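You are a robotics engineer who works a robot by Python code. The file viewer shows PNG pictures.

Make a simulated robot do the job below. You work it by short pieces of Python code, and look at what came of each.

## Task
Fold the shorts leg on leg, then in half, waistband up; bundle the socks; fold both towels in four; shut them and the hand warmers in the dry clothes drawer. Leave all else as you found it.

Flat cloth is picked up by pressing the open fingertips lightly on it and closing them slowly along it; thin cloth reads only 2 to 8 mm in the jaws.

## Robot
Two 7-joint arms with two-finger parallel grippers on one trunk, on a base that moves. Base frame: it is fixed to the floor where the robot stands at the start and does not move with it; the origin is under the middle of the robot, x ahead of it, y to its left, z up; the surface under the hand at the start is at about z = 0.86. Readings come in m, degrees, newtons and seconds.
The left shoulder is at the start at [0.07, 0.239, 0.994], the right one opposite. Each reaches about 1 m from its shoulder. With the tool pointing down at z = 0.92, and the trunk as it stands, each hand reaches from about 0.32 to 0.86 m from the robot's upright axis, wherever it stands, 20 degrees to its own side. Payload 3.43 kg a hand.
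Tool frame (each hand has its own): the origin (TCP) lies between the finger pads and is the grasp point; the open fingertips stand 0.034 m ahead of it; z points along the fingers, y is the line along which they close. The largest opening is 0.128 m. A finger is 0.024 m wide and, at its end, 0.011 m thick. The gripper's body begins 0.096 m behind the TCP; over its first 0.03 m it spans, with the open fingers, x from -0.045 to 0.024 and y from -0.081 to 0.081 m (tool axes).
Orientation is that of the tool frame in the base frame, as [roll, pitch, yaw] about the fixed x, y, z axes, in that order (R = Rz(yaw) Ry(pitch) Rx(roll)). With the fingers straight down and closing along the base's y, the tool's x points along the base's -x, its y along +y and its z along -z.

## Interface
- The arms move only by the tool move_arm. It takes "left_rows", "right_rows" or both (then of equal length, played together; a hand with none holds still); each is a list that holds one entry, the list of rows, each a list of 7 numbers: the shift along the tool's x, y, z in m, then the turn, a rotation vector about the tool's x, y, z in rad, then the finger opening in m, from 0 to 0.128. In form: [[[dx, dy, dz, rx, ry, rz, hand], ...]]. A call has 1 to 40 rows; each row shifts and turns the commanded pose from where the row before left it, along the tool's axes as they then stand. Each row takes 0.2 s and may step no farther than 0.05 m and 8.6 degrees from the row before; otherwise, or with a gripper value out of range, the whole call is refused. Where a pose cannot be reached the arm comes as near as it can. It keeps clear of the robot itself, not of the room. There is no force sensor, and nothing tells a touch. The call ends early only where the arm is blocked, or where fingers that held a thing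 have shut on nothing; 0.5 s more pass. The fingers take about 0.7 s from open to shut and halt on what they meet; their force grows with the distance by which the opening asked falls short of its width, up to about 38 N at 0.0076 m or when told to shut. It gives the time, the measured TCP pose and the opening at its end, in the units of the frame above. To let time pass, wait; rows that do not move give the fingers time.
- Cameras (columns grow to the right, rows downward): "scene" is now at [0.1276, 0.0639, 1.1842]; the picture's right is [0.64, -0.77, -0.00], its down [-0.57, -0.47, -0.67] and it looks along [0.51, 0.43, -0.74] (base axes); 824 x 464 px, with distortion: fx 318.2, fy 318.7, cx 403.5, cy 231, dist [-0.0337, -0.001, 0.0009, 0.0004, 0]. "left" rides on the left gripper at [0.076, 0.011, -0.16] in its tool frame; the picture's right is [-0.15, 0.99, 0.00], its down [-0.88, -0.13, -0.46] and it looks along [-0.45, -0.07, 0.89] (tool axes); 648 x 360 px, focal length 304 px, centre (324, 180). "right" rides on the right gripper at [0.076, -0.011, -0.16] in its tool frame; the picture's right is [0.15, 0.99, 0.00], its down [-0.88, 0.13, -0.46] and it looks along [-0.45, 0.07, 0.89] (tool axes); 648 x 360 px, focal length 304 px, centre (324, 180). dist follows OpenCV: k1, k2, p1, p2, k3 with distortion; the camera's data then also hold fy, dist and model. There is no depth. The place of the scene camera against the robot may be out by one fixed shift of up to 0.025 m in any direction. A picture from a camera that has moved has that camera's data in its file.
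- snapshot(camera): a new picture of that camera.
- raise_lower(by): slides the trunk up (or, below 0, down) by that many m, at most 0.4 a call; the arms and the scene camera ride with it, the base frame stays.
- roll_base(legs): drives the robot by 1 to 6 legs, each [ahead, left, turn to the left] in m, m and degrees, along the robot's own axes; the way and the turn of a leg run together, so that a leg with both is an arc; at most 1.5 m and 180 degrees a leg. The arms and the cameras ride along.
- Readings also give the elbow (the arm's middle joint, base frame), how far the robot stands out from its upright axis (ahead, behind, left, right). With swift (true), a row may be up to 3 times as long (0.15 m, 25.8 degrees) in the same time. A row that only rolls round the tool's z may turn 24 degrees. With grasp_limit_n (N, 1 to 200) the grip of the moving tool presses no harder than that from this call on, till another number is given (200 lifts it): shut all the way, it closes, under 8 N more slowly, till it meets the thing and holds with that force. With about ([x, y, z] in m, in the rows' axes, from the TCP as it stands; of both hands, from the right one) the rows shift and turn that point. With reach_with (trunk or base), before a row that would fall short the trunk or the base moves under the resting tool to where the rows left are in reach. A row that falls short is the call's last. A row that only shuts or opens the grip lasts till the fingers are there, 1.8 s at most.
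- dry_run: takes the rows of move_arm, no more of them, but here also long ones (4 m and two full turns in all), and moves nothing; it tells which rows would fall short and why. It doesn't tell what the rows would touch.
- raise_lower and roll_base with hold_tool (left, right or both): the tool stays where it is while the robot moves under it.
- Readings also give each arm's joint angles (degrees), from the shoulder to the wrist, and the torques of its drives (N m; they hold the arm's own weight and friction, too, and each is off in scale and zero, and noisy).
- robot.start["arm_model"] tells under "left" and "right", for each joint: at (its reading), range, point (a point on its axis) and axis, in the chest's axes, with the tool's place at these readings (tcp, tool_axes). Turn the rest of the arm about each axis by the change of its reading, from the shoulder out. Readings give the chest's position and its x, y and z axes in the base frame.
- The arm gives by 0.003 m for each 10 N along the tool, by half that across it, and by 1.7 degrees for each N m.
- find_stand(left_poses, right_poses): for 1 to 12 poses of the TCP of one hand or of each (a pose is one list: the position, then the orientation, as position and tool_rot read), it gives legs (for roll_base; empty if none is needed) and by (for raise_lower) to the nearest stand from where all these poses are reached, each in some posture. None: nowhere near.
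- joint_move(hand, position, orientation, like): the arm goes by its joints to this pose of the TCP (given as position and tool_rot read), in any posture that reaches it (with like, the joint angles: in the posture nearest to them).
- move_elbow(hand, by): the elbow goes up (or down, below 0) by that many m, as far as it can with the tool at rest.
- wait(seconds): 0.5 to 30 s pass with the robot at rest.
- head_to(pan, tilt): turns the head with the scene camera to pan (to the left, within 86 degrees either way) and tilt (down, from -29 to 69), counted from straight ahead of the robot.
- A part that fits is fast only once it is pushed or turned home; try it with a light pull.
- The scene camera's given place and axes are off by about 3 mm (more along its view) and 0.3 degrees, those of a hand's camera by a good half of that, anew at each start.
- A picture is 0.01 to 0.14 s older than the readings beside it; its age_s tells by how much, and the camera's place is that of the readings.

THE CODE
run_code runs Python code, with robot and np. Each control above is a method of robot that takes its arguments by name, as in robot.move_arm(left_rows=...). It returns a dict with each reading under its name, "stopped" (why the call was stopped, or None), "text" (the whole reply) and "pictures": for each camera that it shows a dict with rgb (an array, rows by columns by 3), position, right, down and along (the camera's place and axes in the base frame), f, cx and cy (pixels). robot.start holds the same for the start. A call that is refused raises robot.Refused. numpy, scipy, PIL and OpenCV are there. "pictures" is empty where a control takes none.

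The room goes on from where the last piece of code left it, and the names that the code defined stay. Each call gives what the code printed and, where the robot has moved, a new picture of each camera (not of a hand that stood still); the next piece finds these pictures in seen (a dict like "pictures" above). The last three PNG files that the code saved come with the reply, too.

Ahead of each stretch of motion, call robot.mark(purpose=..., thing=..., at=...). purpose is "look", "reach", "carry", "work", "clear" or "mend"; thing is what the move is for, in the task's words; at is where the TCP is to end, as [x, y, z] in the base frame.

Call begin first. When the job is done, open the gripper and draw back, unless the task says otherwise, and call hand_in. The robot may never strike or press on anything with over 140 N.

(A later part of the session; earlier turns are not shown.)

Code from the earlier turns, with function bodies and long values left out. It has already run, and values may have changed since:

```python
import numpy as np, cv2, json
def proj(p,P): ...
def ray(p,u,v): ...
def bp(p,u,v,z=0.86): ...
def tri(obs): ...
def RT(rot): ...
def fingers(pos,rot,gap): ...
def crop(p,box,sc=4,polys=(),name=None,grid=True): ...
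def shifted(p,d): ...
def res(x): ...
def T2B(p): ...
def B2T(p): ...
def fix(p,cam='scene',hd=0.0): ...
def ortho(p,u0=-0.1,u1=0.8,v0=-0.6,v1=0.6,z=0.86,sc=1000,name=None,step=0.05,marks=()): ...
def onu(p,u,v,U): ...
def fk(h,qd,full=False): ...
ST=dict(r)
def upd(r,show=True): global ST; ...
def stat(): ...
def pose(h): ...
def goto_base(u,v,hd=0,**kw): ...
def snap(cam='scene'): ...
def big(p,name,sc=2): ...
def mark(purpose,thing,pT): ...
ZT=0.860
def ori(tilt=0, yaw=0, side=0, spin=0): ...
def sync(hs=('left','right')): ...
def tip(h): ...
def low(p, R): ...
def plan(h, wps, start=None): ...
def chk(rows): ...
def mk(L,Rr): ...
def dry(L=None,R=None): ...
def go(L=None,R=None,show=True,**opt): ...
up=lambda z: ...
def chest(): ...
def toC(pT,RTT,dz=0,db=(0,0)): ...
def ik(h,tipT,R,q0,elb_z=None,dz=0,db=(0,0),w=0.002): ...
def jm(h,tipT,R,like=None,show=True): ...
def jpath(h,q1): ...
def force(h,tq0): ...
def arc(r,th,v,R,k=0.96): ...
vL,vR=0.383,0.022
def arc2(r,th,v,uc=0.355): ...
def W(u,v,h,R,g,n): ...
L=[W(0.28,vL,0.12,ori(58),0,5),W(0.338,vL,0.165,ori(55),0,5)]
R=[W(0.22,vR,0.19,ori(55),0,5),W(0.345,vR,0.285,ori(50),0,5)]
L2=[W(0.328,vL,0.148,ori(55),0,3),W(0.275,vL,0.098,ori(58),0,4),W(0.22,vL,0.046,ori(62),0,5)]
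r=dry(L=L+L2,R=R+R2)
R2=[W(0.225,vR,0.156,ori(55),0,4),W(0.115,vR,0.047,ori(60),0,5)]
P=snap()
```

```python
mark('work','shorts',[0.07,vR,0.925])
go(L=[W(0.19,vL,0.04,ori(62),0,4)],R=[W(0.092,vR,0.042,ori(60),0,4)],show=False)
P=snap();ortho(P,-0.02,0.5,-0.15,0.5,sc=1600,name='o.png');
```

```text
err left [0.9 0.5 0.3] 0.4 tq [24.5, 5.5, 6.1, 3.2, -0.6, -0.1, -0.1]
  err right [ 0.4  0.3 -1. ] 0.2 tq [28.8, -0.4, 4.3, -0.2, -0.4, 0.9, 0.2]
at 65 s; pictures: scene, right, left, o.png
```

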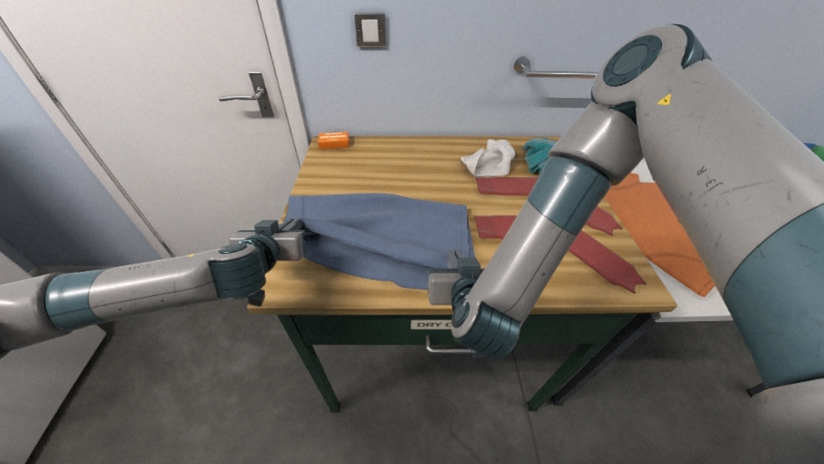

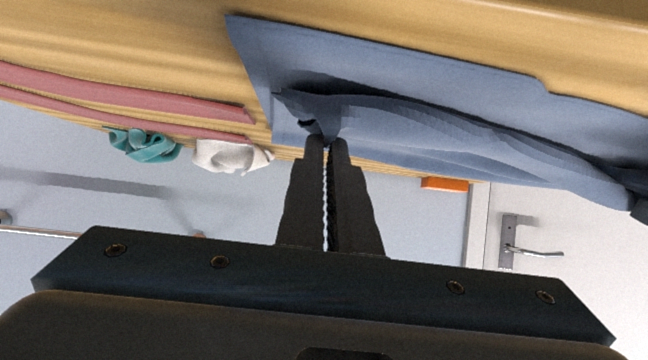

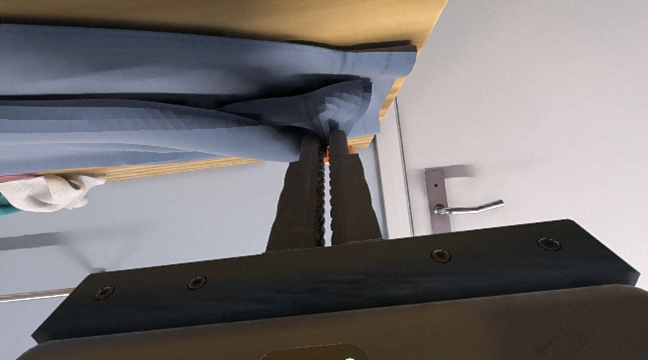

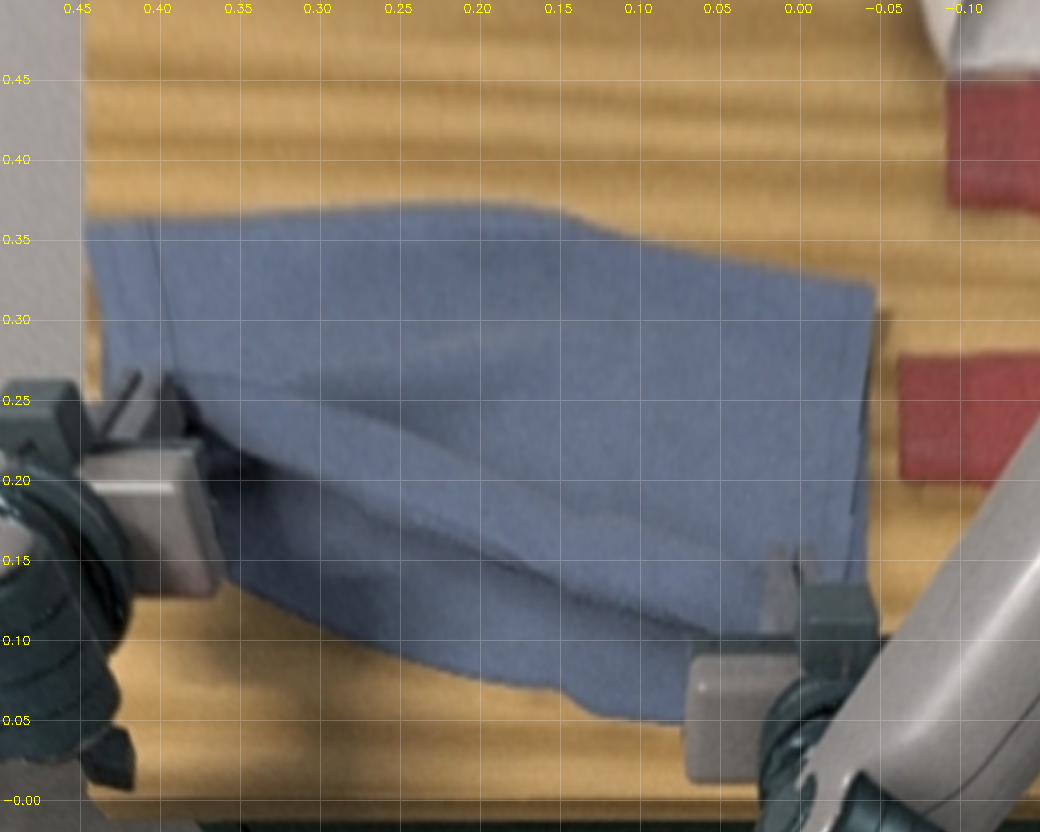

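```python
mark('clear','shorts',[0.1,-0.08,1.04])
go(L=[W(0.19,vL+0.01,0.04,ori(62),0.06,2),W(0.16,vL+0.03,0.09,ori(55),0.06,3),W(0.17,0.47,0.16,ori(25),0.06,6)],
   R=[W(0.092,vR-0.01,0.042,ori(60),0.06,2),W(0.07,vR-0.03,0.09,ori(50),0.06,3),W(0.14,-0.12,0.16,ori(15),0.06,6)])
P=snap();ortho(P,-0.02,0.5,-0.15,0.5,sc=1600,name='o.png');
```

```text
t 68.3 base [-0.483  0.129] hd -0.1 chest z 1.2433 head [0.0, 45.1]
  left tcp [0.1665 0.4704 1.0566] tip [0.1811 0.4703 1.0259] z [ 0.43 -0.   -0.9 ] y [ 0.  1. -0.] gap 0.0598 elb [-0.17  0.72  1.22] q [82, 59, -75, 112, 69, -83, 52]
  right tcp [ 0.144  -0.1207  1.0535] tip [ 0.1529 -0.1207  1.0207] z [ 0.26  0.   -0.96] y [-0.  1. -0.] gap 0.0598 elb [-0.11 -0.38  1.39] q [119, 42, -124, 111, -89, 63, -115]
  err left [-0.   0.4  0.7] 0.5 tq [28.0, 1.7, 7.1, 0.4, -0.2, 0.5, -0.1]
  err right [ 1.2 -0.7 -2.4] 0.4 tq [30.0, -5.2, 6.4, -1.9, -0.2, -0.4, 0.0]
at 68 s; pictures: scene, right, left, o.png
```

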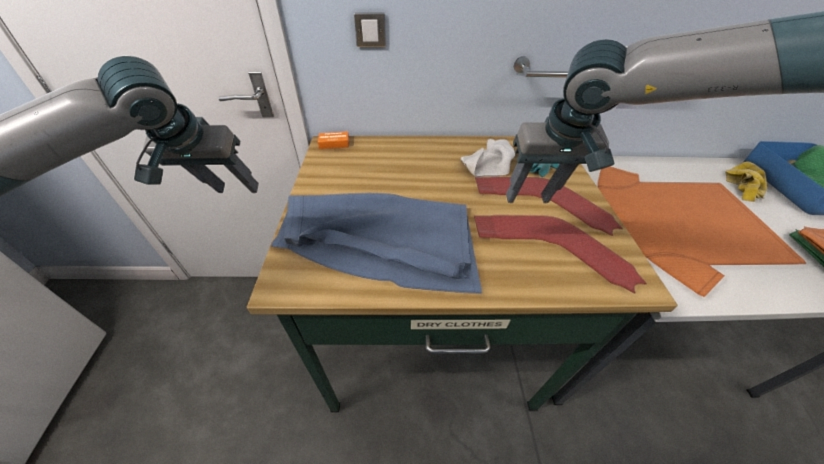

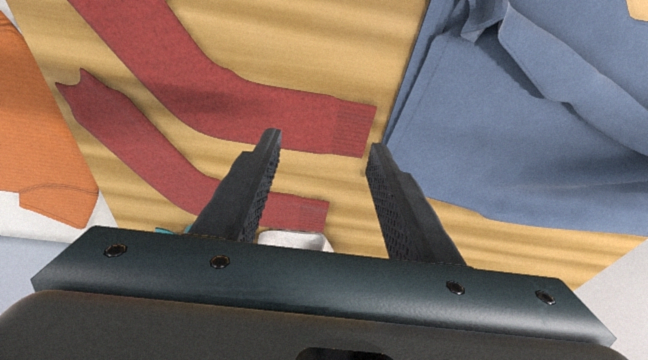

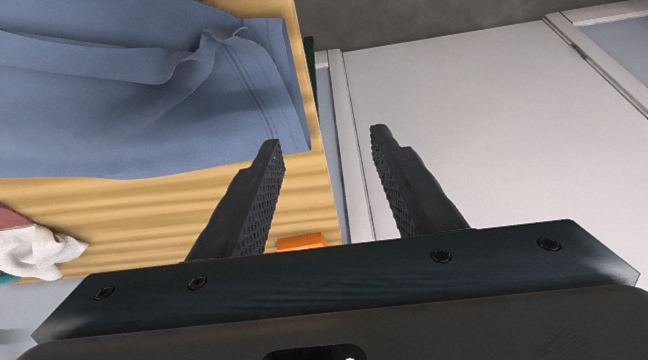

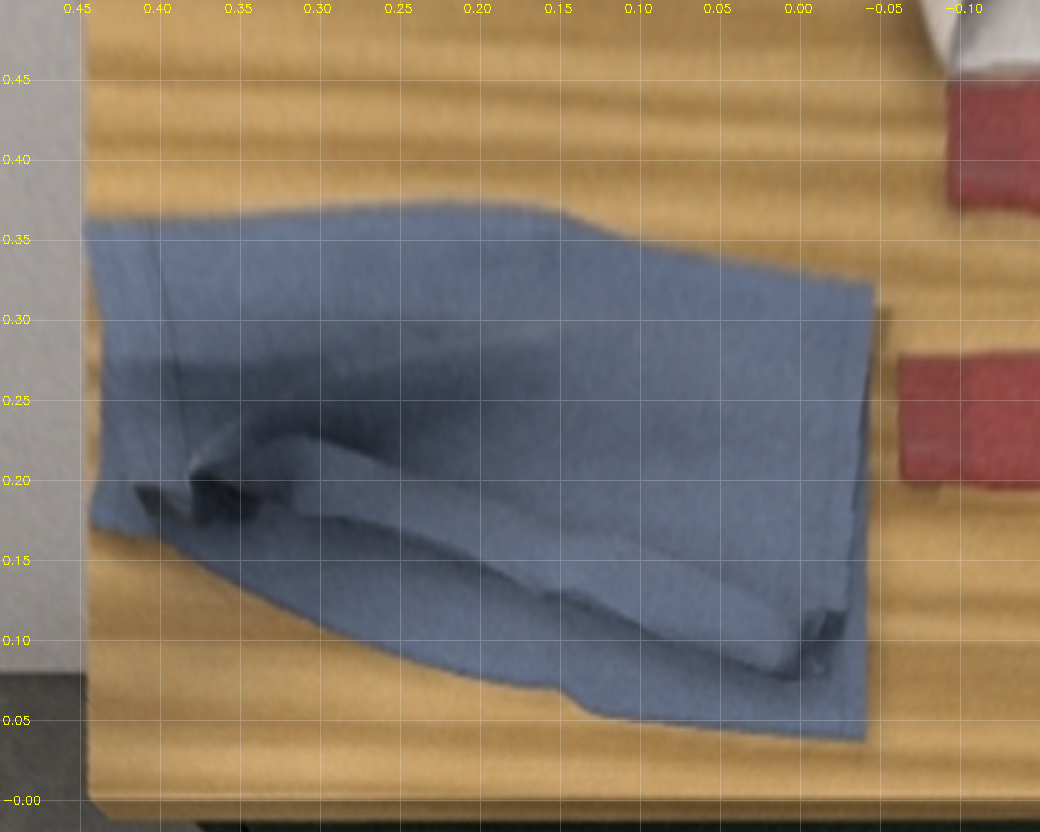

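```python
upd(robot.wait(seconds=4),False)
PL=snap('left');PR=snap('right');P=snap();crop(P,(260,180,500,300),6,name='a.png')
crop(PL,(0,0,324,190),4,name='b.png');crop(PR,(380,0,648,240),4,name='c.png');
```

```text
at 72 s; pictures: scene, a.png, b.png, c.png
```

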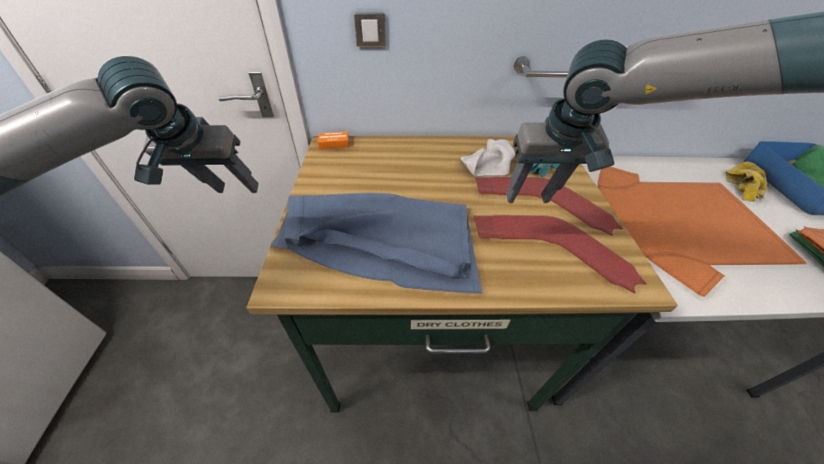

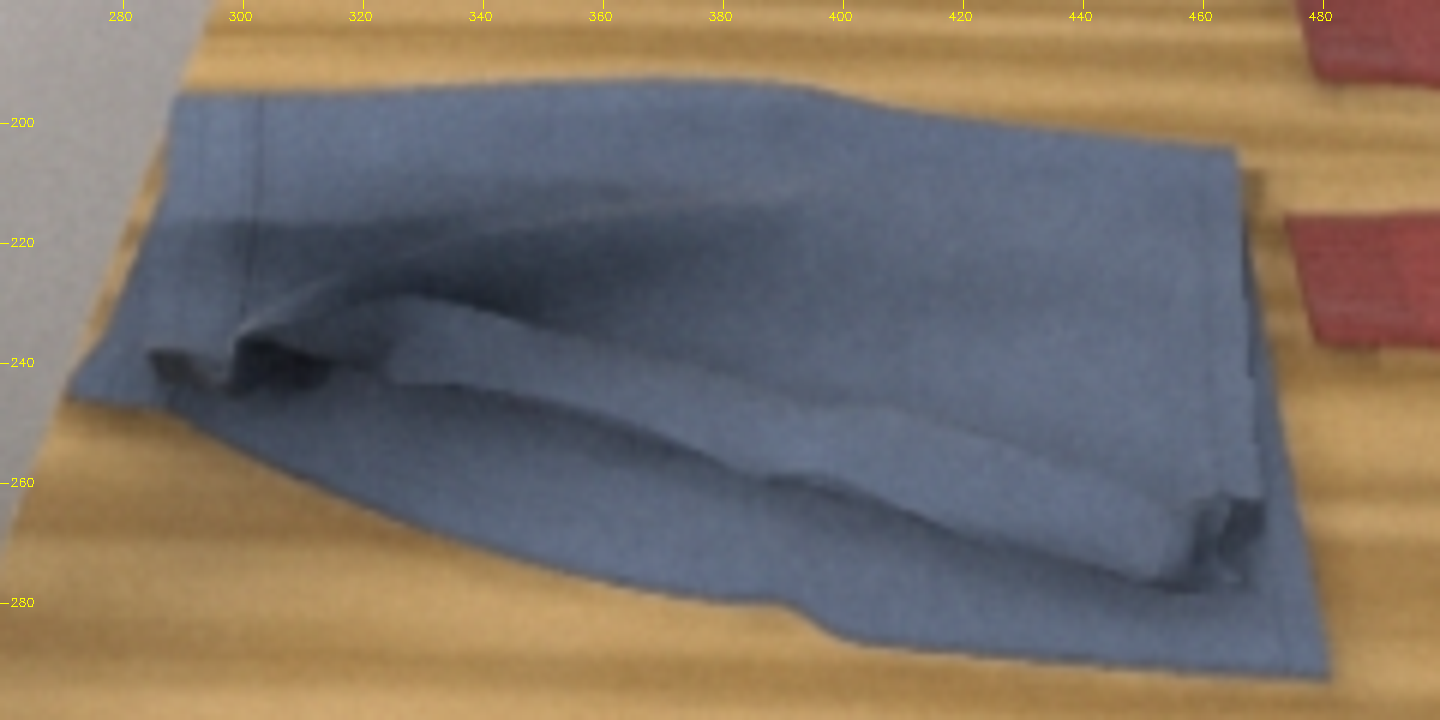

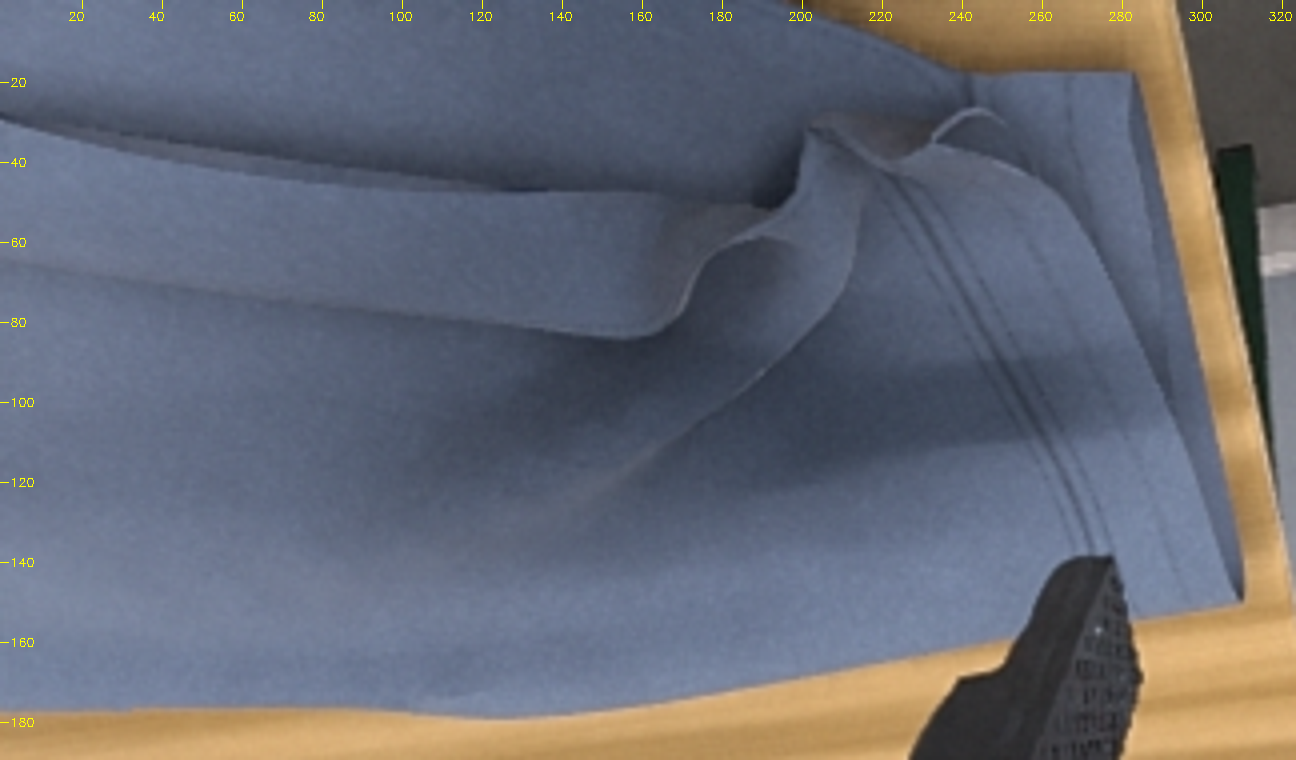

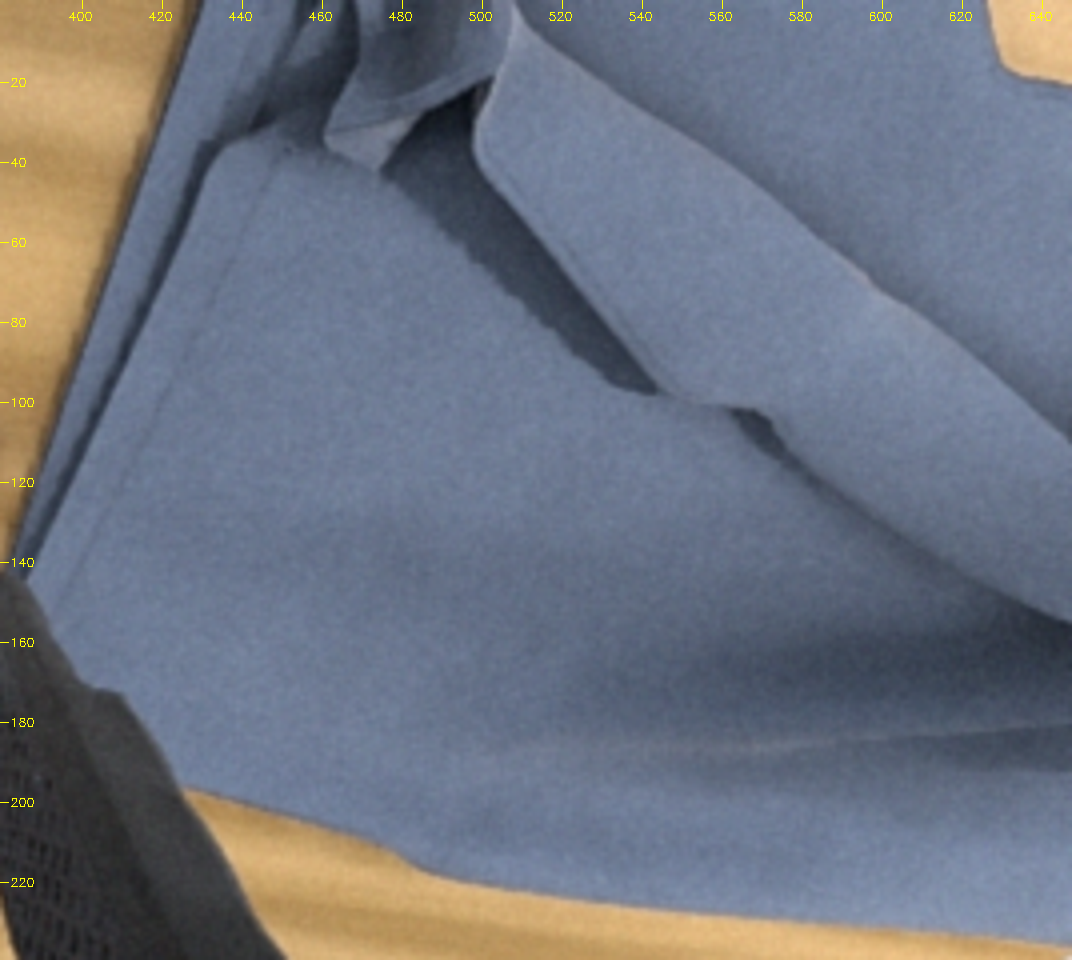

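```python
RL=ori(0,-17);RR=ori(0,0)
L=[W(0.24,0.33,0.08,RL,0.09,5),W(0.265,0.255,0.03,RL,0.09,3),W(0.262,0.256,0.008,RL,0.09,2),W(0.17,0.285,0.007,RL,0.09,6),W(0.085,0.315,0.006,RL,0.09,6),W(0.06,0.34,0.06,RL,0.09,3),W(0.12,0.45,0.15,ori(10),0.06,5)]
R=[W(0.19,-0.02,0.08,RR,0.09,5),W(0.205,0.05,0.03,RR,0.09,3),W(0.202,0.05,0.008,RR,0.09,2),W(0.11,0.048,0.007,RR,0.09,6),W(0.02,0.042,0.006,RR,0.09,6),W(0.0,0.02,0.06,RR,0.09,3),W(0.08,-0.1,0.15,ori(5),0.06,5)]
r=dry(L=L,R=R)
if 'short' not in r['text']:
    mark('mend','shorts',R[4][0]+up(0.034))
    go(L=L,R=R)
    P=snap();ortho(P,-0.02,0.5,-0.15,0.5,sc=1600,name='o.png');
```

```text
{'left_rows': (30, np.float64(0.042), np.float64(6.0)), 'right_rows': (30, np.float64(0.049), np.float64(3.0))}
every row is in reach
t 79.6 base [-0.483  0.129] hd -0.1 chest z 1.2434 head [0.0, 45.1]
  left tcp [0.1259 0.4498 1.0468] tip [0.1318 0.4498 1.0133] z [ 0.17 -0.   -0.98] y [ 0.  1. -0.] gap 0.0598 elb [-0.14  0.7   1.23] q [86, 55, -78, 109, 82, -93, 53]
  right tcp [ 0.089  -0.1     1.0427] tip [ 0.092  -0.1001  1.0088] z [ 0.09 -0.   -1.  ] y [-0.  1. -0.] gap 0.0598 elb [-0.11 -0.37  1.4 ] q [120, 40, -126, 113, -79, 66, -115]
  err left [-0.1 -0.2  1.2] 0.2 tq [29.7, 1.1, 7.0, 0.3, -0.0, 0.1, -0.1]
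  err right [ 0.  -0.  -2.2] 0.3 tq [30.4, -6.2, 6.3, -1.8, -0.1, -0.1, 0.1]
at 80 s; pictures: scene, right, left, o.png
```

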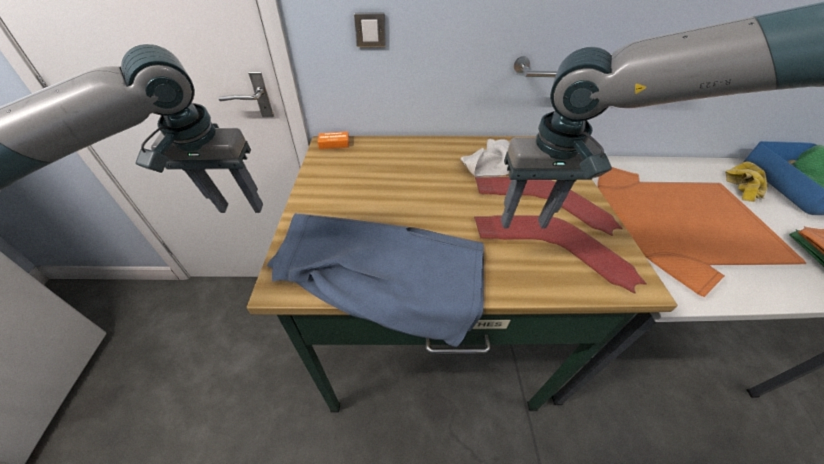

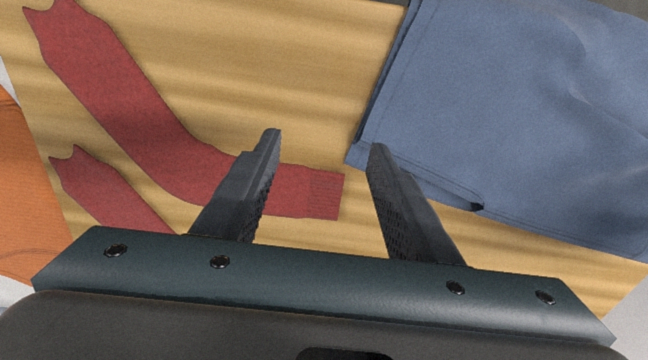

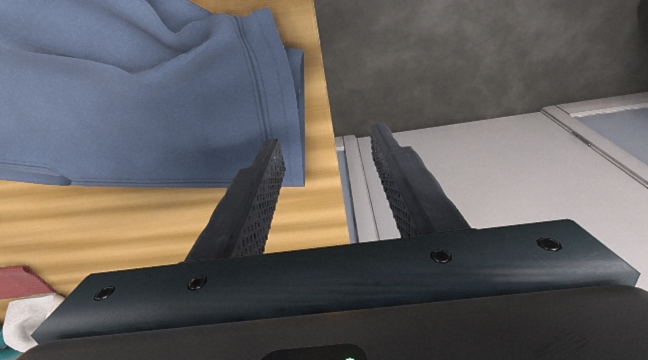

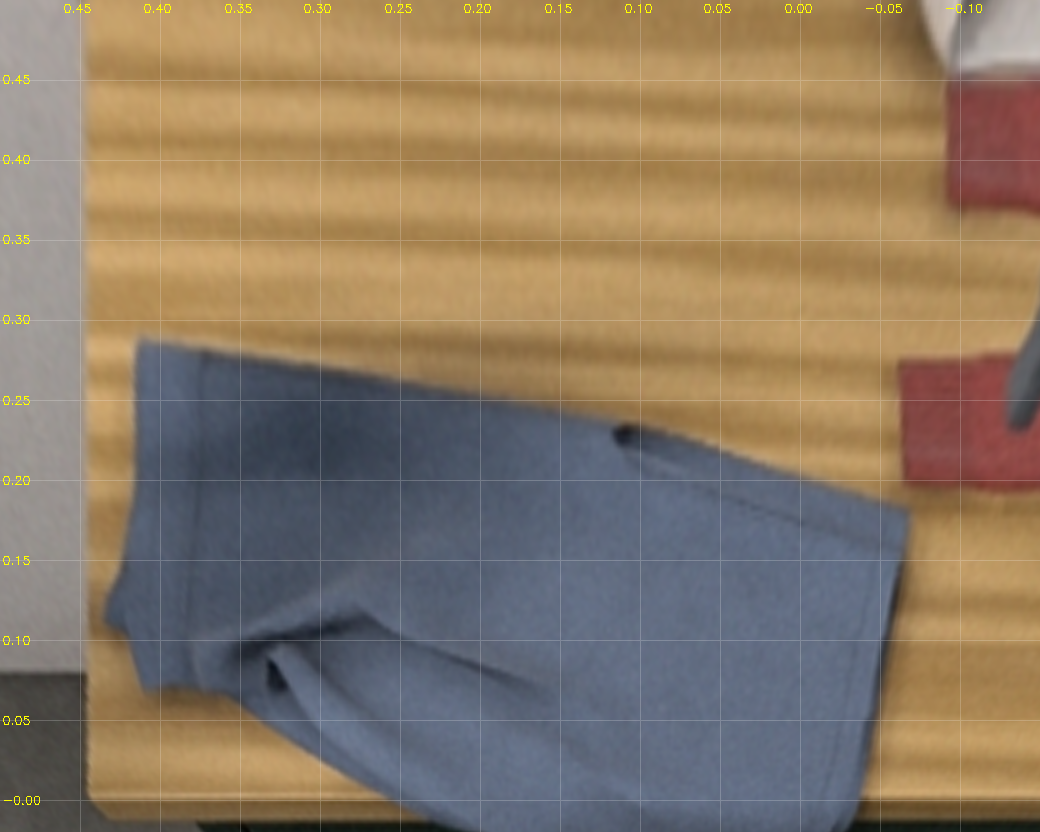

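```python
PL=snap('left');PR=snap('right');P=snap();crop(P,(250,200,510,360),6,name='a.png')
crop(PL,(0,0,324,200),4,name='b.png');crop(PR,(324,0,648,270),4,name='c.png');
```

```text
at 80 s; pictures: a.png, b.png, c.png
```

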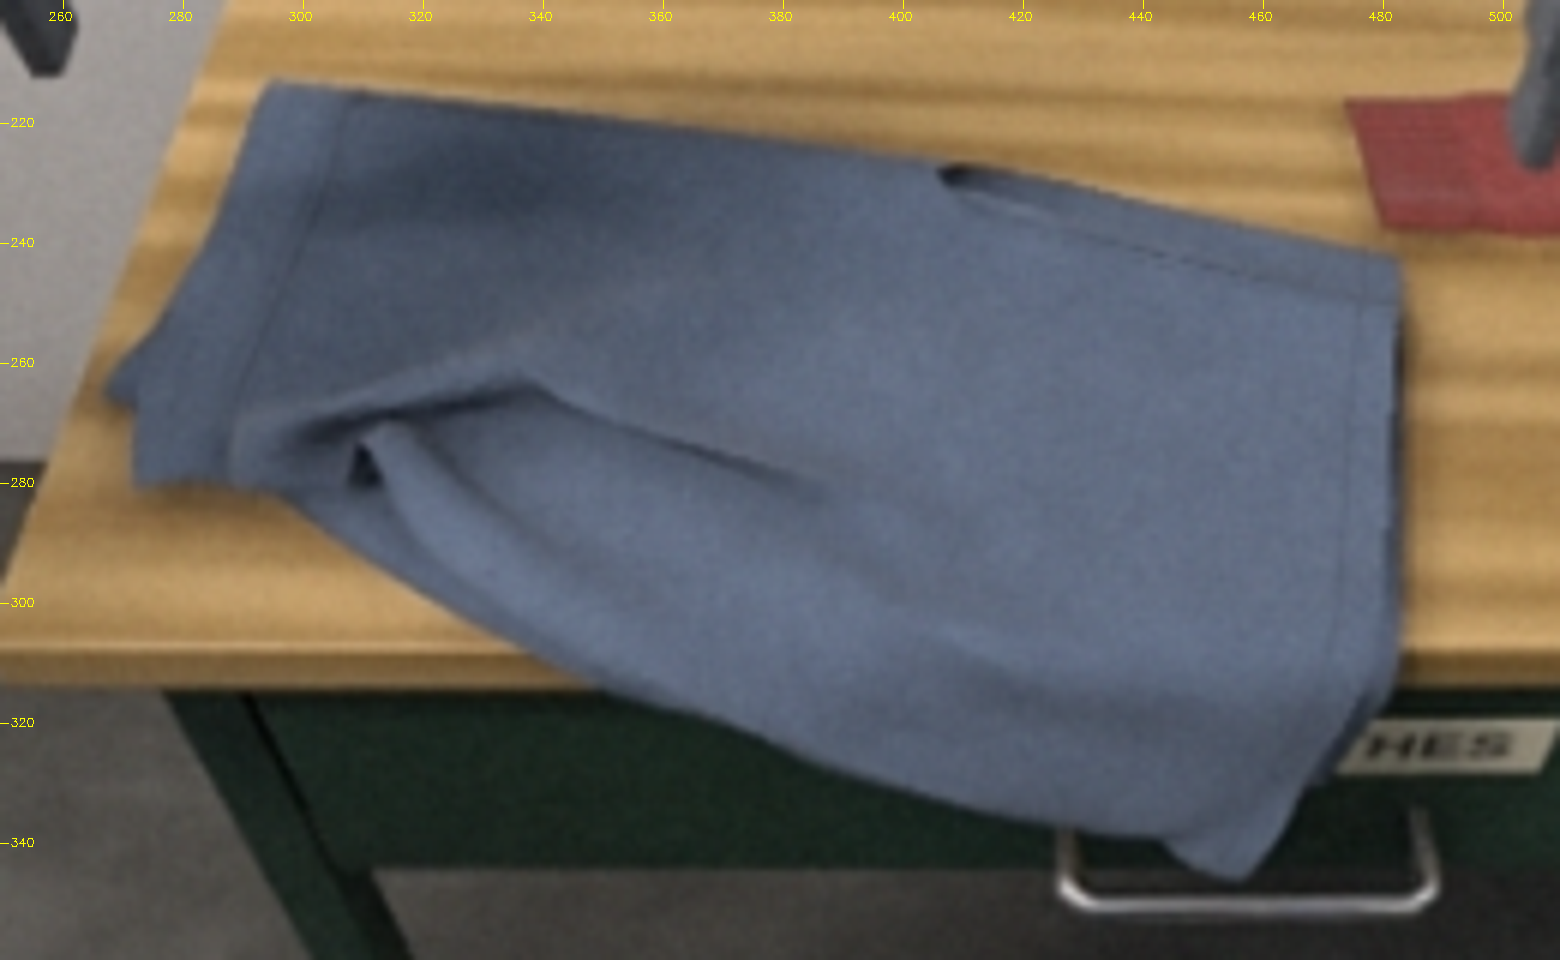

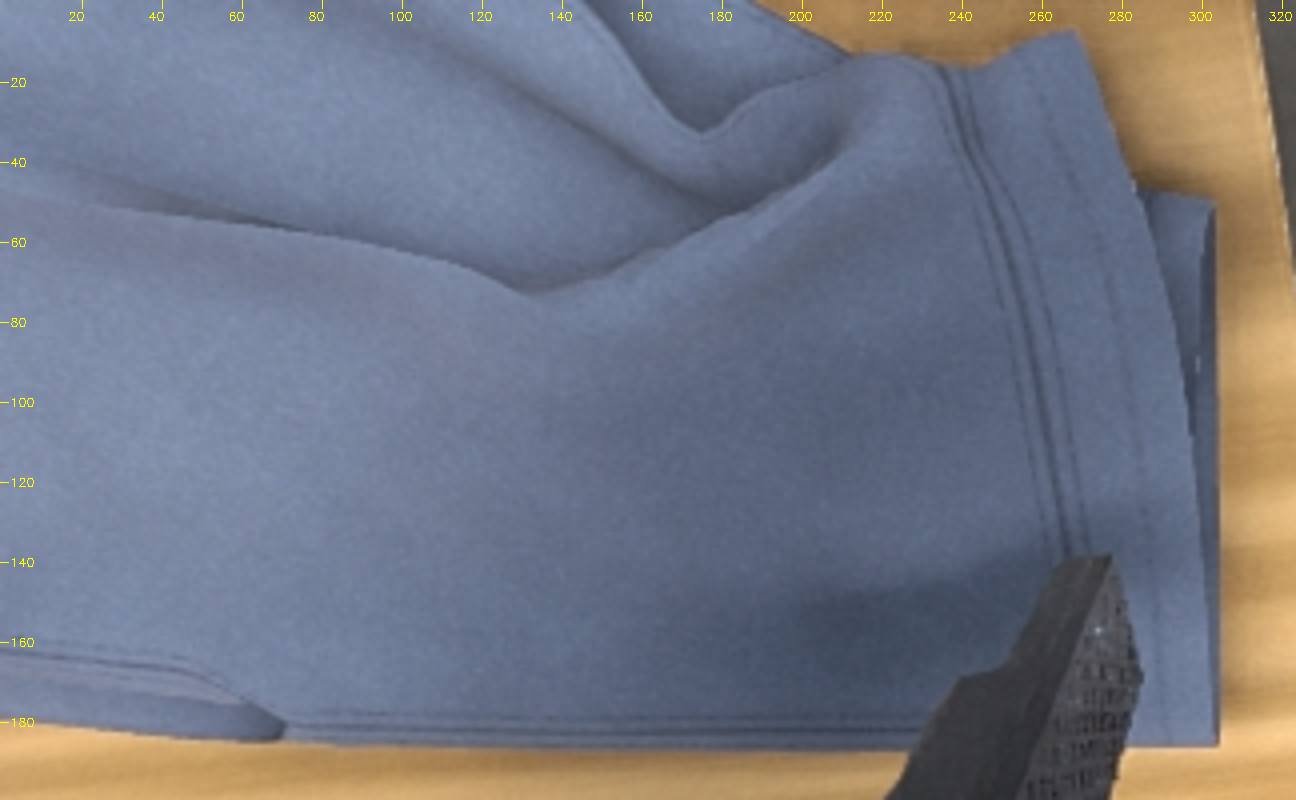

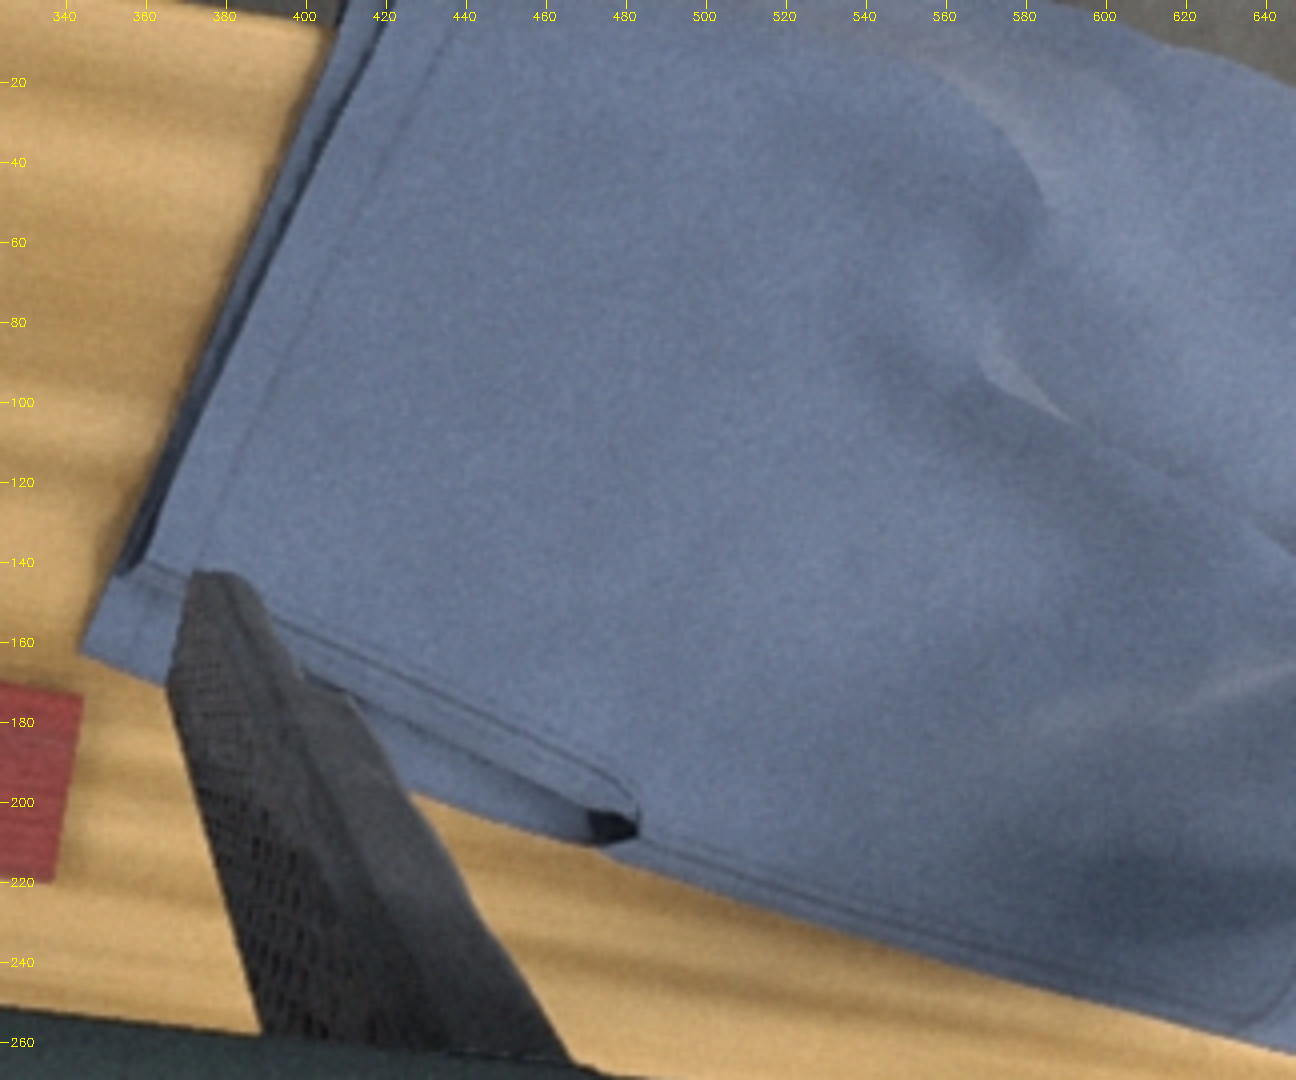

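```python
mark('reach','shorts',[0.235,0.30,0.90])
upd(robot.roll_base(legs=[[0.11,0,0]]));sync()
Ra=ori(0,-9.4);Rb=ori(0,0)
L=[W(0.235,0.31,0.05,Ra,0.09,5),W(0.235,0.30,0.012,Ra,0.09,2),W(0.235,0.30,0.003,Ra,0.09,2)]
R=[W(0.147,-0.01,0.05,Ra,0.08,5),W(0.145,0.0,0.012,Ra,0.08,2),W(0.145,0.0,0.003,Ra,0.08,2)]
go(L=L,R=R)
L=[W(0.30,0.33,0.003,ori(0,-4.7),0.09,6),W(0.344,0.365,0.003,Rb,0.09,6)]
R=[W(0.235,0.023,0.003,ori(0,-4.7),0.08,6),W(0.304,0.055,0.003,Rb,0.08,6)]
r=dry(L=L,R=R)
mark('mend','shorts',L[-1][0]+up(0.034))
go(L=L,R=R)
P=snap();ortho(P,-0.05,0.5,-0.15,0.55,sc=1600,name='o.png');
```

```text
t 81.6 base [-0.378  0.129] hd 0.1 chest z 1.2435 head [0.0, 45.1]
  left tcp [0.2362 0.4497 1.0473] tip [0.2421 0.4497 1.0138] z [ 0.17 -0.   -0.98] y [ 0.  1. -0.] gap 0.0598 elb [-0.03  0.7   1.23] q [86, 55, -78, 109, 82, -93, 53]
  right tcp [ 0.1997 -0.0997  1.0435] tip [ 0.2027 -0.0998  1.0096] z [ 0.09 -0.   -1.  ] y [-0.  1. -0.] gap 0.0598 elb [ 0.   -0.37  1.4 ] q [120, 40, -126, 113, -79, 66, -115]
t 83.7 base [-0.378  0.129] hd 0.1 chest z 1.2438 head [0.0, 45.1]
  left tcp [0.2358 0.299  0.9005] tip [0.2358 0.299  0.8665] z [-0. -0. -1.] y [ 0.16  0.99 -0.  ] gap 0.0895 elb [0.05 0.59 1.15] q [75, 35, -85, 99, 78, -88, 54]
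  right tcp [ 1.454e-01 -1.000e-04  8.987e-01] tip [ 1.453e-01 -2.000e-04  8.647e-01] z [-0. -0. -1.] y [ 0.16  0.99 -0.  ] gap 0.08 elb [ 0.08 -0.28  1.31] q [103, 27, -125, 115, -92, 59, -86]
  err left [ 0.8 -1.   3.5] 0.0 tq [29.2, 0.8, 4.4, 0.7, 0.0, 0.1, -0.1]
  err right [ 0.4 -0.1  1.7] 0.2 tq [28.8, -1.7, 4.9, -0.4, 0.2, -0.2, 0.2]
{'left_rows': (12, np.float64(0.013), np.float64(0.8)), 'right_rows': (12, np.float64(0.017), np.float64(0.8))}
every row is in reach
t 86.7 base [-0.378  0.129] hd 0.1 chest z 1.2439 head [0.0, 45.1]
  left tcp [0.3438 0.3634 0.8998] tip [0.3438 0.3633 0.8658] z [ 0. -0. -1.] y [-0.  1. -0.] gap 0.0895 elb [0.07 0.56 1.16] q [77, 32, -82, 74, 79, -87, 42]
  right tcp [0.3031 0.0549 0.8984] tip [0.3029 0.0547 0.8644] z [-0.   -0.01 -1.  ] y [-0.    1.   -0.01] gap 0.0798 elb [ 0.12 -0.19  1.27] q [96, 15, -118, 78, -78, 65, -120]
  err left [-0.2 -1.6  2.8] 0.1 tq [33.5, 2.6, 4.4, 0.3, -0.5, 0.2, -0.1]
  err right [-0.9 -0.1  1.4] 0.4 tq [35.5, -0.5, 5.0, -1.2, -0.2, -0.6, 0.1]
at 87 s; pictures: scene, right, left, o.png
```

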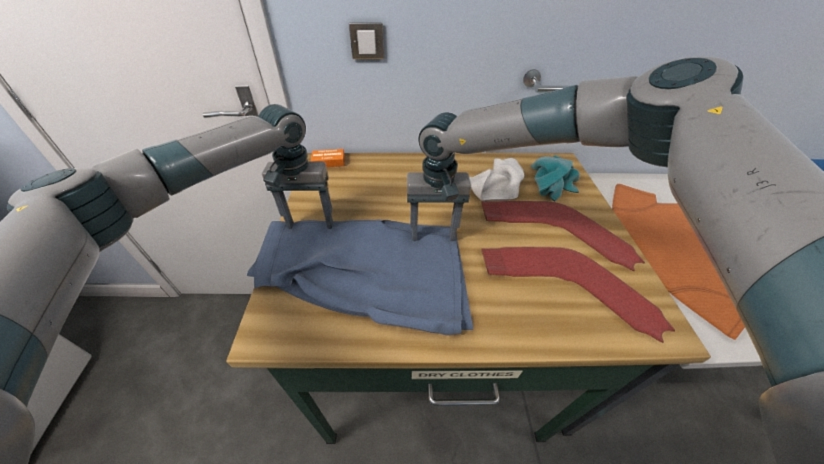

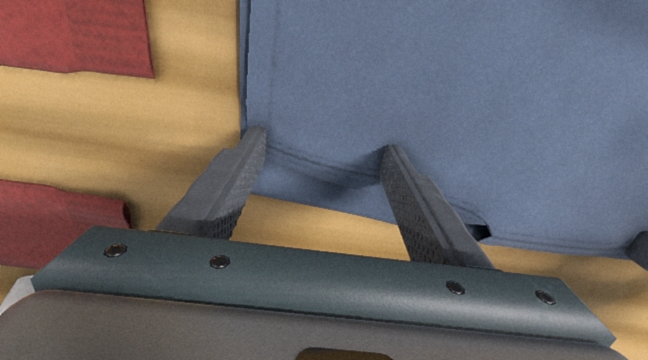

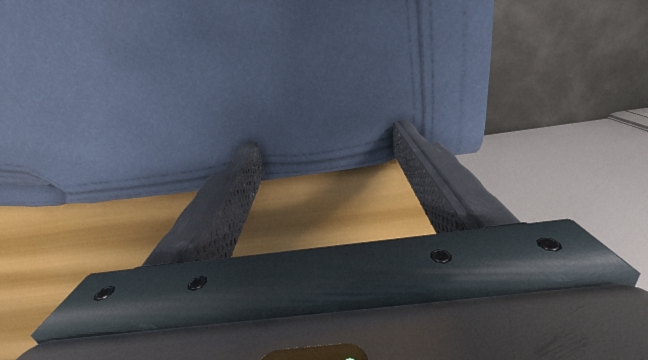

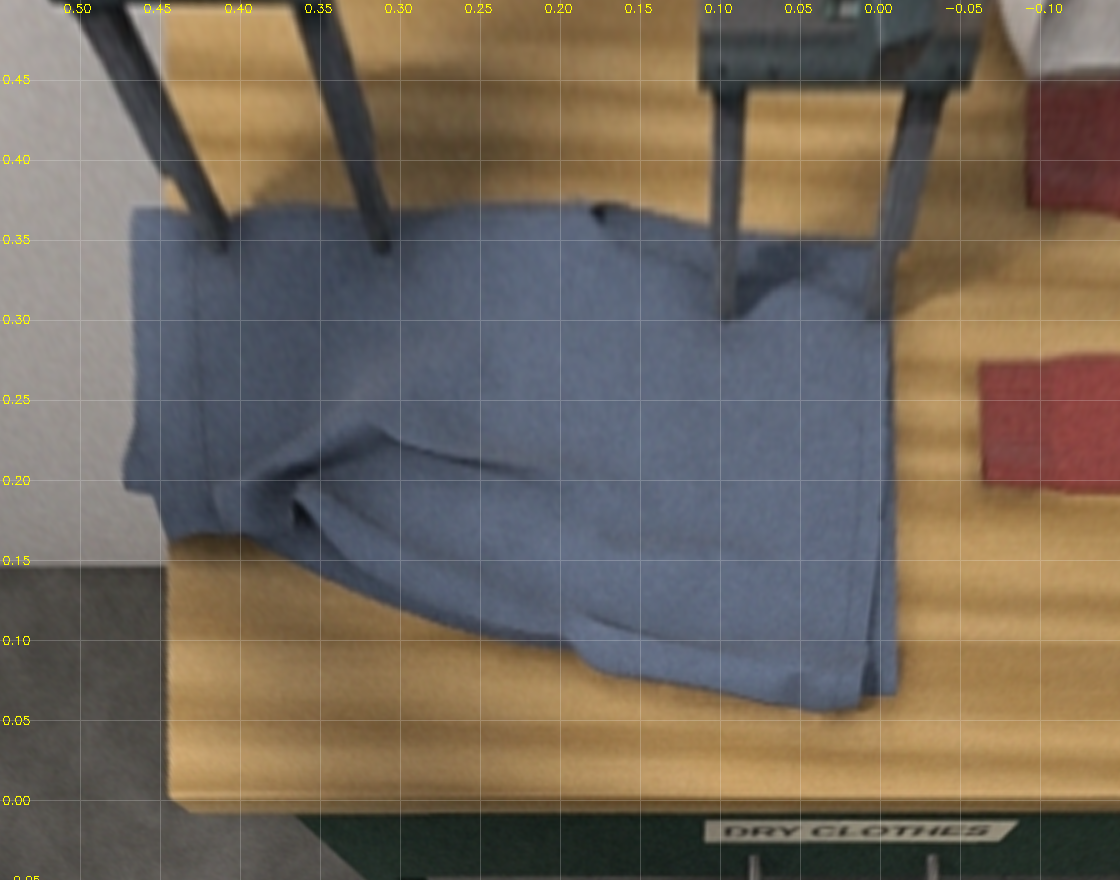

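```python
mark('work','shorts',[0.344,0.386,0.90])
go(L=[W(0.344,0.386,0.003,Rb,0.09,3),W(0.344,0.386,0.03,Rb,0.09,2),W(0.30,0.50,0.10,ori(10,0,-20),0.08,5)],R=[W(0.304,0.076,0.003,Rb,0.08,3),W(0.304,0.076,0.03,Rb,0.08,2),W(0.24,-0.1,0.12,Rb,0.06,5)])
P=snap();ortho(P,-0.05,0.5,-0.15,0.55,sc=1600,name='o.png')
for spin in(90,-90):
  for a in(20,35):
    print('spin',spin,'a',a);qq=ST['left_joint angles']
    for ph,t_ in[(-80,[0.27,0.457,0.865]),(-45,[0.27,0.36,0.97]),(0,[0.27,0.24,1.06]),(45,[0.27,0.05,0.89])]:
        R_=ori(a,0,ph,spin);o=ik('left',t_,R_,qq,-0.1);qq=o[0];print(ph,R_[:,2].round(2),R_[:,0].round(2),o)
```

```text
Traceback (most recent call last):
  File "code31", line 3, in <module>
    go(L=[W(0.344,0.386,0.003,Rb,0.09,3),W(0.344,0.386,0.03,Rb,0.09,2),W(0.30,0.50,0.10,ori(10,0,-20),0.08,5)],R=[W(0.304,0.076,0.003,Rb,0.08,3),W(0.304,0.076,0.03,Rb,0.08,2),W(0.24,-0.1,0.12,Rb,0.06,5)])
    ~~^^^^^^^^^^^^^^^^^^^^^^^^^^^^^^^^^^^^^^^^^^^^^^^^^^^^^^^^^^^^^^^^^^^^^^^^^^^^^^^^^^^^^^^^^^^^^^^^^^^^^^^^^^^^^^^^^^^^^^^^^^^^^^^^^^^^^^^^^^^^^^^^^^^^^^^^^^^^^^^^^^^^^^^^^^^^^^^^^^^^^^^^^^^^^^^^^^^^^^
  File "code10", line 45, in go
    r=robot.move_arm(**{k:[v] for k,v in kw.items()},**opt)
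Refused: row 9 steps farther than a row can; nothing moved
at 87 s; pictures: scene
```

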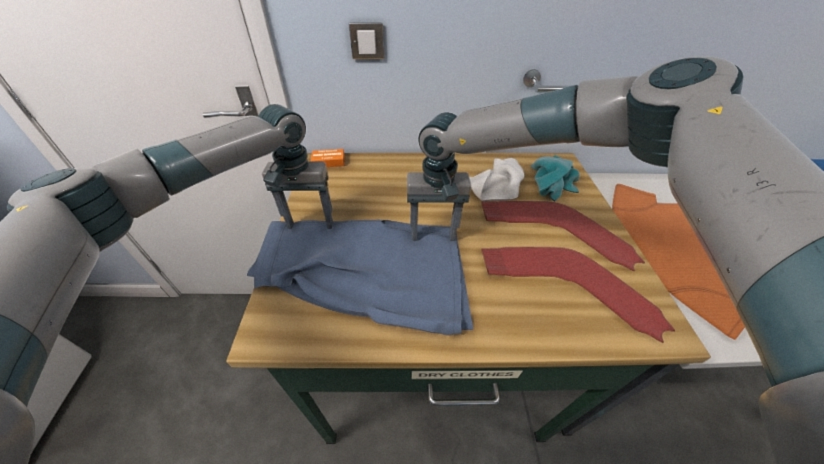

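```python
def mk(L,Rr,lim=(0.048,8.3)):
    ws={h:[list(x) for x in w] for h,w in(('left',L),('right',Rr)) if w}
    same=len(ws)==2 and [x[3] for x in ws['left']]==[x[3] for x in ws['right']]
    for it in range(200):
        kw={};outs={};bad=None
        for h,w in ws.items():
            kw[h+'_rows'],outs[h]=plan(h,w);a=np.array(kw[h+'_rows'])
            v=np.maximum(np.linalg.norm(a[:,:3],axis=1)/lim[0],np.degrees(np.linalg.norm(a[:,3:6],axis=1))/lim[1])
            if v.max()>1: bad=(h,int(np.searchsorted(np.cumsum([x[3] for x in w]),v.argmax()+1)))
        if not bad: break
        for h in(ws if same else [bad[0]]): ws[h][bad[1]][3]+=1
    n=max(len(v) for v in kw.values())
    for k in kw:
        while len(kw[k])<n: kw[k].append([0.]*6+[kw[k][-1][6]])
    return kw,outs
mark('work','shorts',[0.344,0.386,0.90])
go(L=[W(0.344,0.386,0.003,Rb,0.09,3),W(0.344,0.386,0.03,Rb,0.09,2),W(0.30,0.50,0.10,ori(10,0,-20),0.08,5)],R=[W(0.304,0.076,0.003,Rb,0.08,3),W(0.304,0.076,0.03,Rb,0.08,2),W(0.24,-0.1,0.12,Rb,0.06,5)])
P=snap();ortho(P,-0.05,0.5,-0.15,0.55,sc=1600,name='o.png')
for a in(20,35,45):
    print('a',a);qq=ST['left_joint angles']
    for ph,t_ in[(-80,[0.27,0.457,0.865]),(-45,[0.27,0.36,0.97]),(0,[0.27,0.24,1.06]),(45,[0.27,0.05,0.89])]:
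        R_=ori(a,0,ph,0);o=ik('left',t_,R_,qq,-0.1);qq=o[0];print(ph,R_[:,2].round(2),R_[:,1].round(2),o)
```

```text
t 90.2 base [-0.378  0.129] hd 0.1 chest z 1.2442 head [0.0, 45.1]
  left tcp [0.3062 0.5127 0.9934] tip [0.3121 0.5013 0.9619] z [ 0.17 -0.33 -0.93] y [-0.    0.94 -0.34] gap 0.0796 elb [-0.05  0.71  1.18] q [74, 58, -70, 86, 94, -78, 28]
  right tcp [ 0.2398 -0.0993  1.0136] tip [ 0.2398 -0.0995  0.9796] z [ 0. -0. -1.] y [-0.  1. -0.] gap 0.0596 elb [ 0.03 -0.35  1.36] q [111, 38, -120, 101, -77, 71, -123]
  err left [ 0.3  0.5 -0. ] 0.3 tq [31.4, 3.2, 6.9, 1.0, 0.3, 0.4, -0.1]
  err right [-0.2  0.7 -0.4] 0.2 tq [32.6, -3.6, 7.1, -1.5, 0.2, -0.1, 0.2]
a 20
-80 [ 0.34 -0.93 -0.16] [ 0.    0.17 -0.98] (array([ 38.,  57., -58.,  66., 162., -62., -25.]), np.float64(0.0), array([-0.13,  0.71,  1.05]))
-45 [ 0.34 -0.66 -0.66] [ 0.    0.71 -0.71] (array([ 59.,  62., -63., 106.,  99., -49.,  40.]), np.float64(0.0), array([-0.1 ,  0.73,  1.14]))
0 [ 0.34  0.   -0.94] [0. 1. 0.] (array([  75.,   25.,  -57.,  109.,   63., -113.,   69.]), np.float64(0.0), array([0.09, 0.52, 1.16]))
45 [ 0.34  0.66 -0.66] [0.   0.71 0.71] (array([  78.,  -21., -104.,   55.,   55., -113.,   67.]), np.float64(0.0005), array([0.08, 0.18, 1.16]))
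a 35
-80 [ 0.57 -0.81 -0.14] [ 0.    0.17 -0.98] (array([ 20.,  59., -41.,  82., 162., -41., -26.]), np.float64(0.0), array([-0.2 ,  0.72,  1.03]))
-45 [ 0.57 -0.58 -0.58] [ 0.    0.71 -0.71] (array([ 55.,  67., -66., 118.,  70., -34.,  66.]), np.float64(0.0), array([-0.13,  0.75,  1.14]))
0 [ 0.57  0.   -0.82] [0. 1. 0.] (array([  72.,   29.,  -61.,  122.,   49., -109.,   74.]), np.float64(0.0), array([0.07, 0.55, 1.14]))
45 [ 0.57  0.58 -0.58] [0.   0.71 0.71] (array([  78.,  -16., -108.,   72.,   45., -113.,   74.]), np.float64(0.0), array([0.09, 0.21, 1.15]))
a 45
-80 [ 0.71 -0.7  -0.12] [ 0.    0.17 -0.98] (array([ 10.,  57., -31.,  91., 162., -27., -28.]), np.float64(0.0), array([-0.23,  0.72,  1.01]))
-45 [ 0.71 -0.5  -0.5 ] [ 0.    0.71 -0.71] (array([ 112.,   58., -145.,  124.,  162.,   24.,  -13.]), np.float64(0.0001), array([-0.07,  0.72,  1.31]))
0 [ 0.71  0.   -0.71] [0. 1. 0.] (array([ 108.,   40., -145.,  135.,  162.,   64.,  -41.]), np.float64(0.0754), array([0.03, 0.63, 1.33]))
45 [ 0.71  0.5  -0.5 ] [0.   0.71 0.71] (array([  38.,  -17.,  -62.,   80.,  142.,  113., -156.]), np.float64(0.0001), array([-0.05,  0.22,  0.93]))
at 90 s; pictures: scene, right, left, o.png
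```

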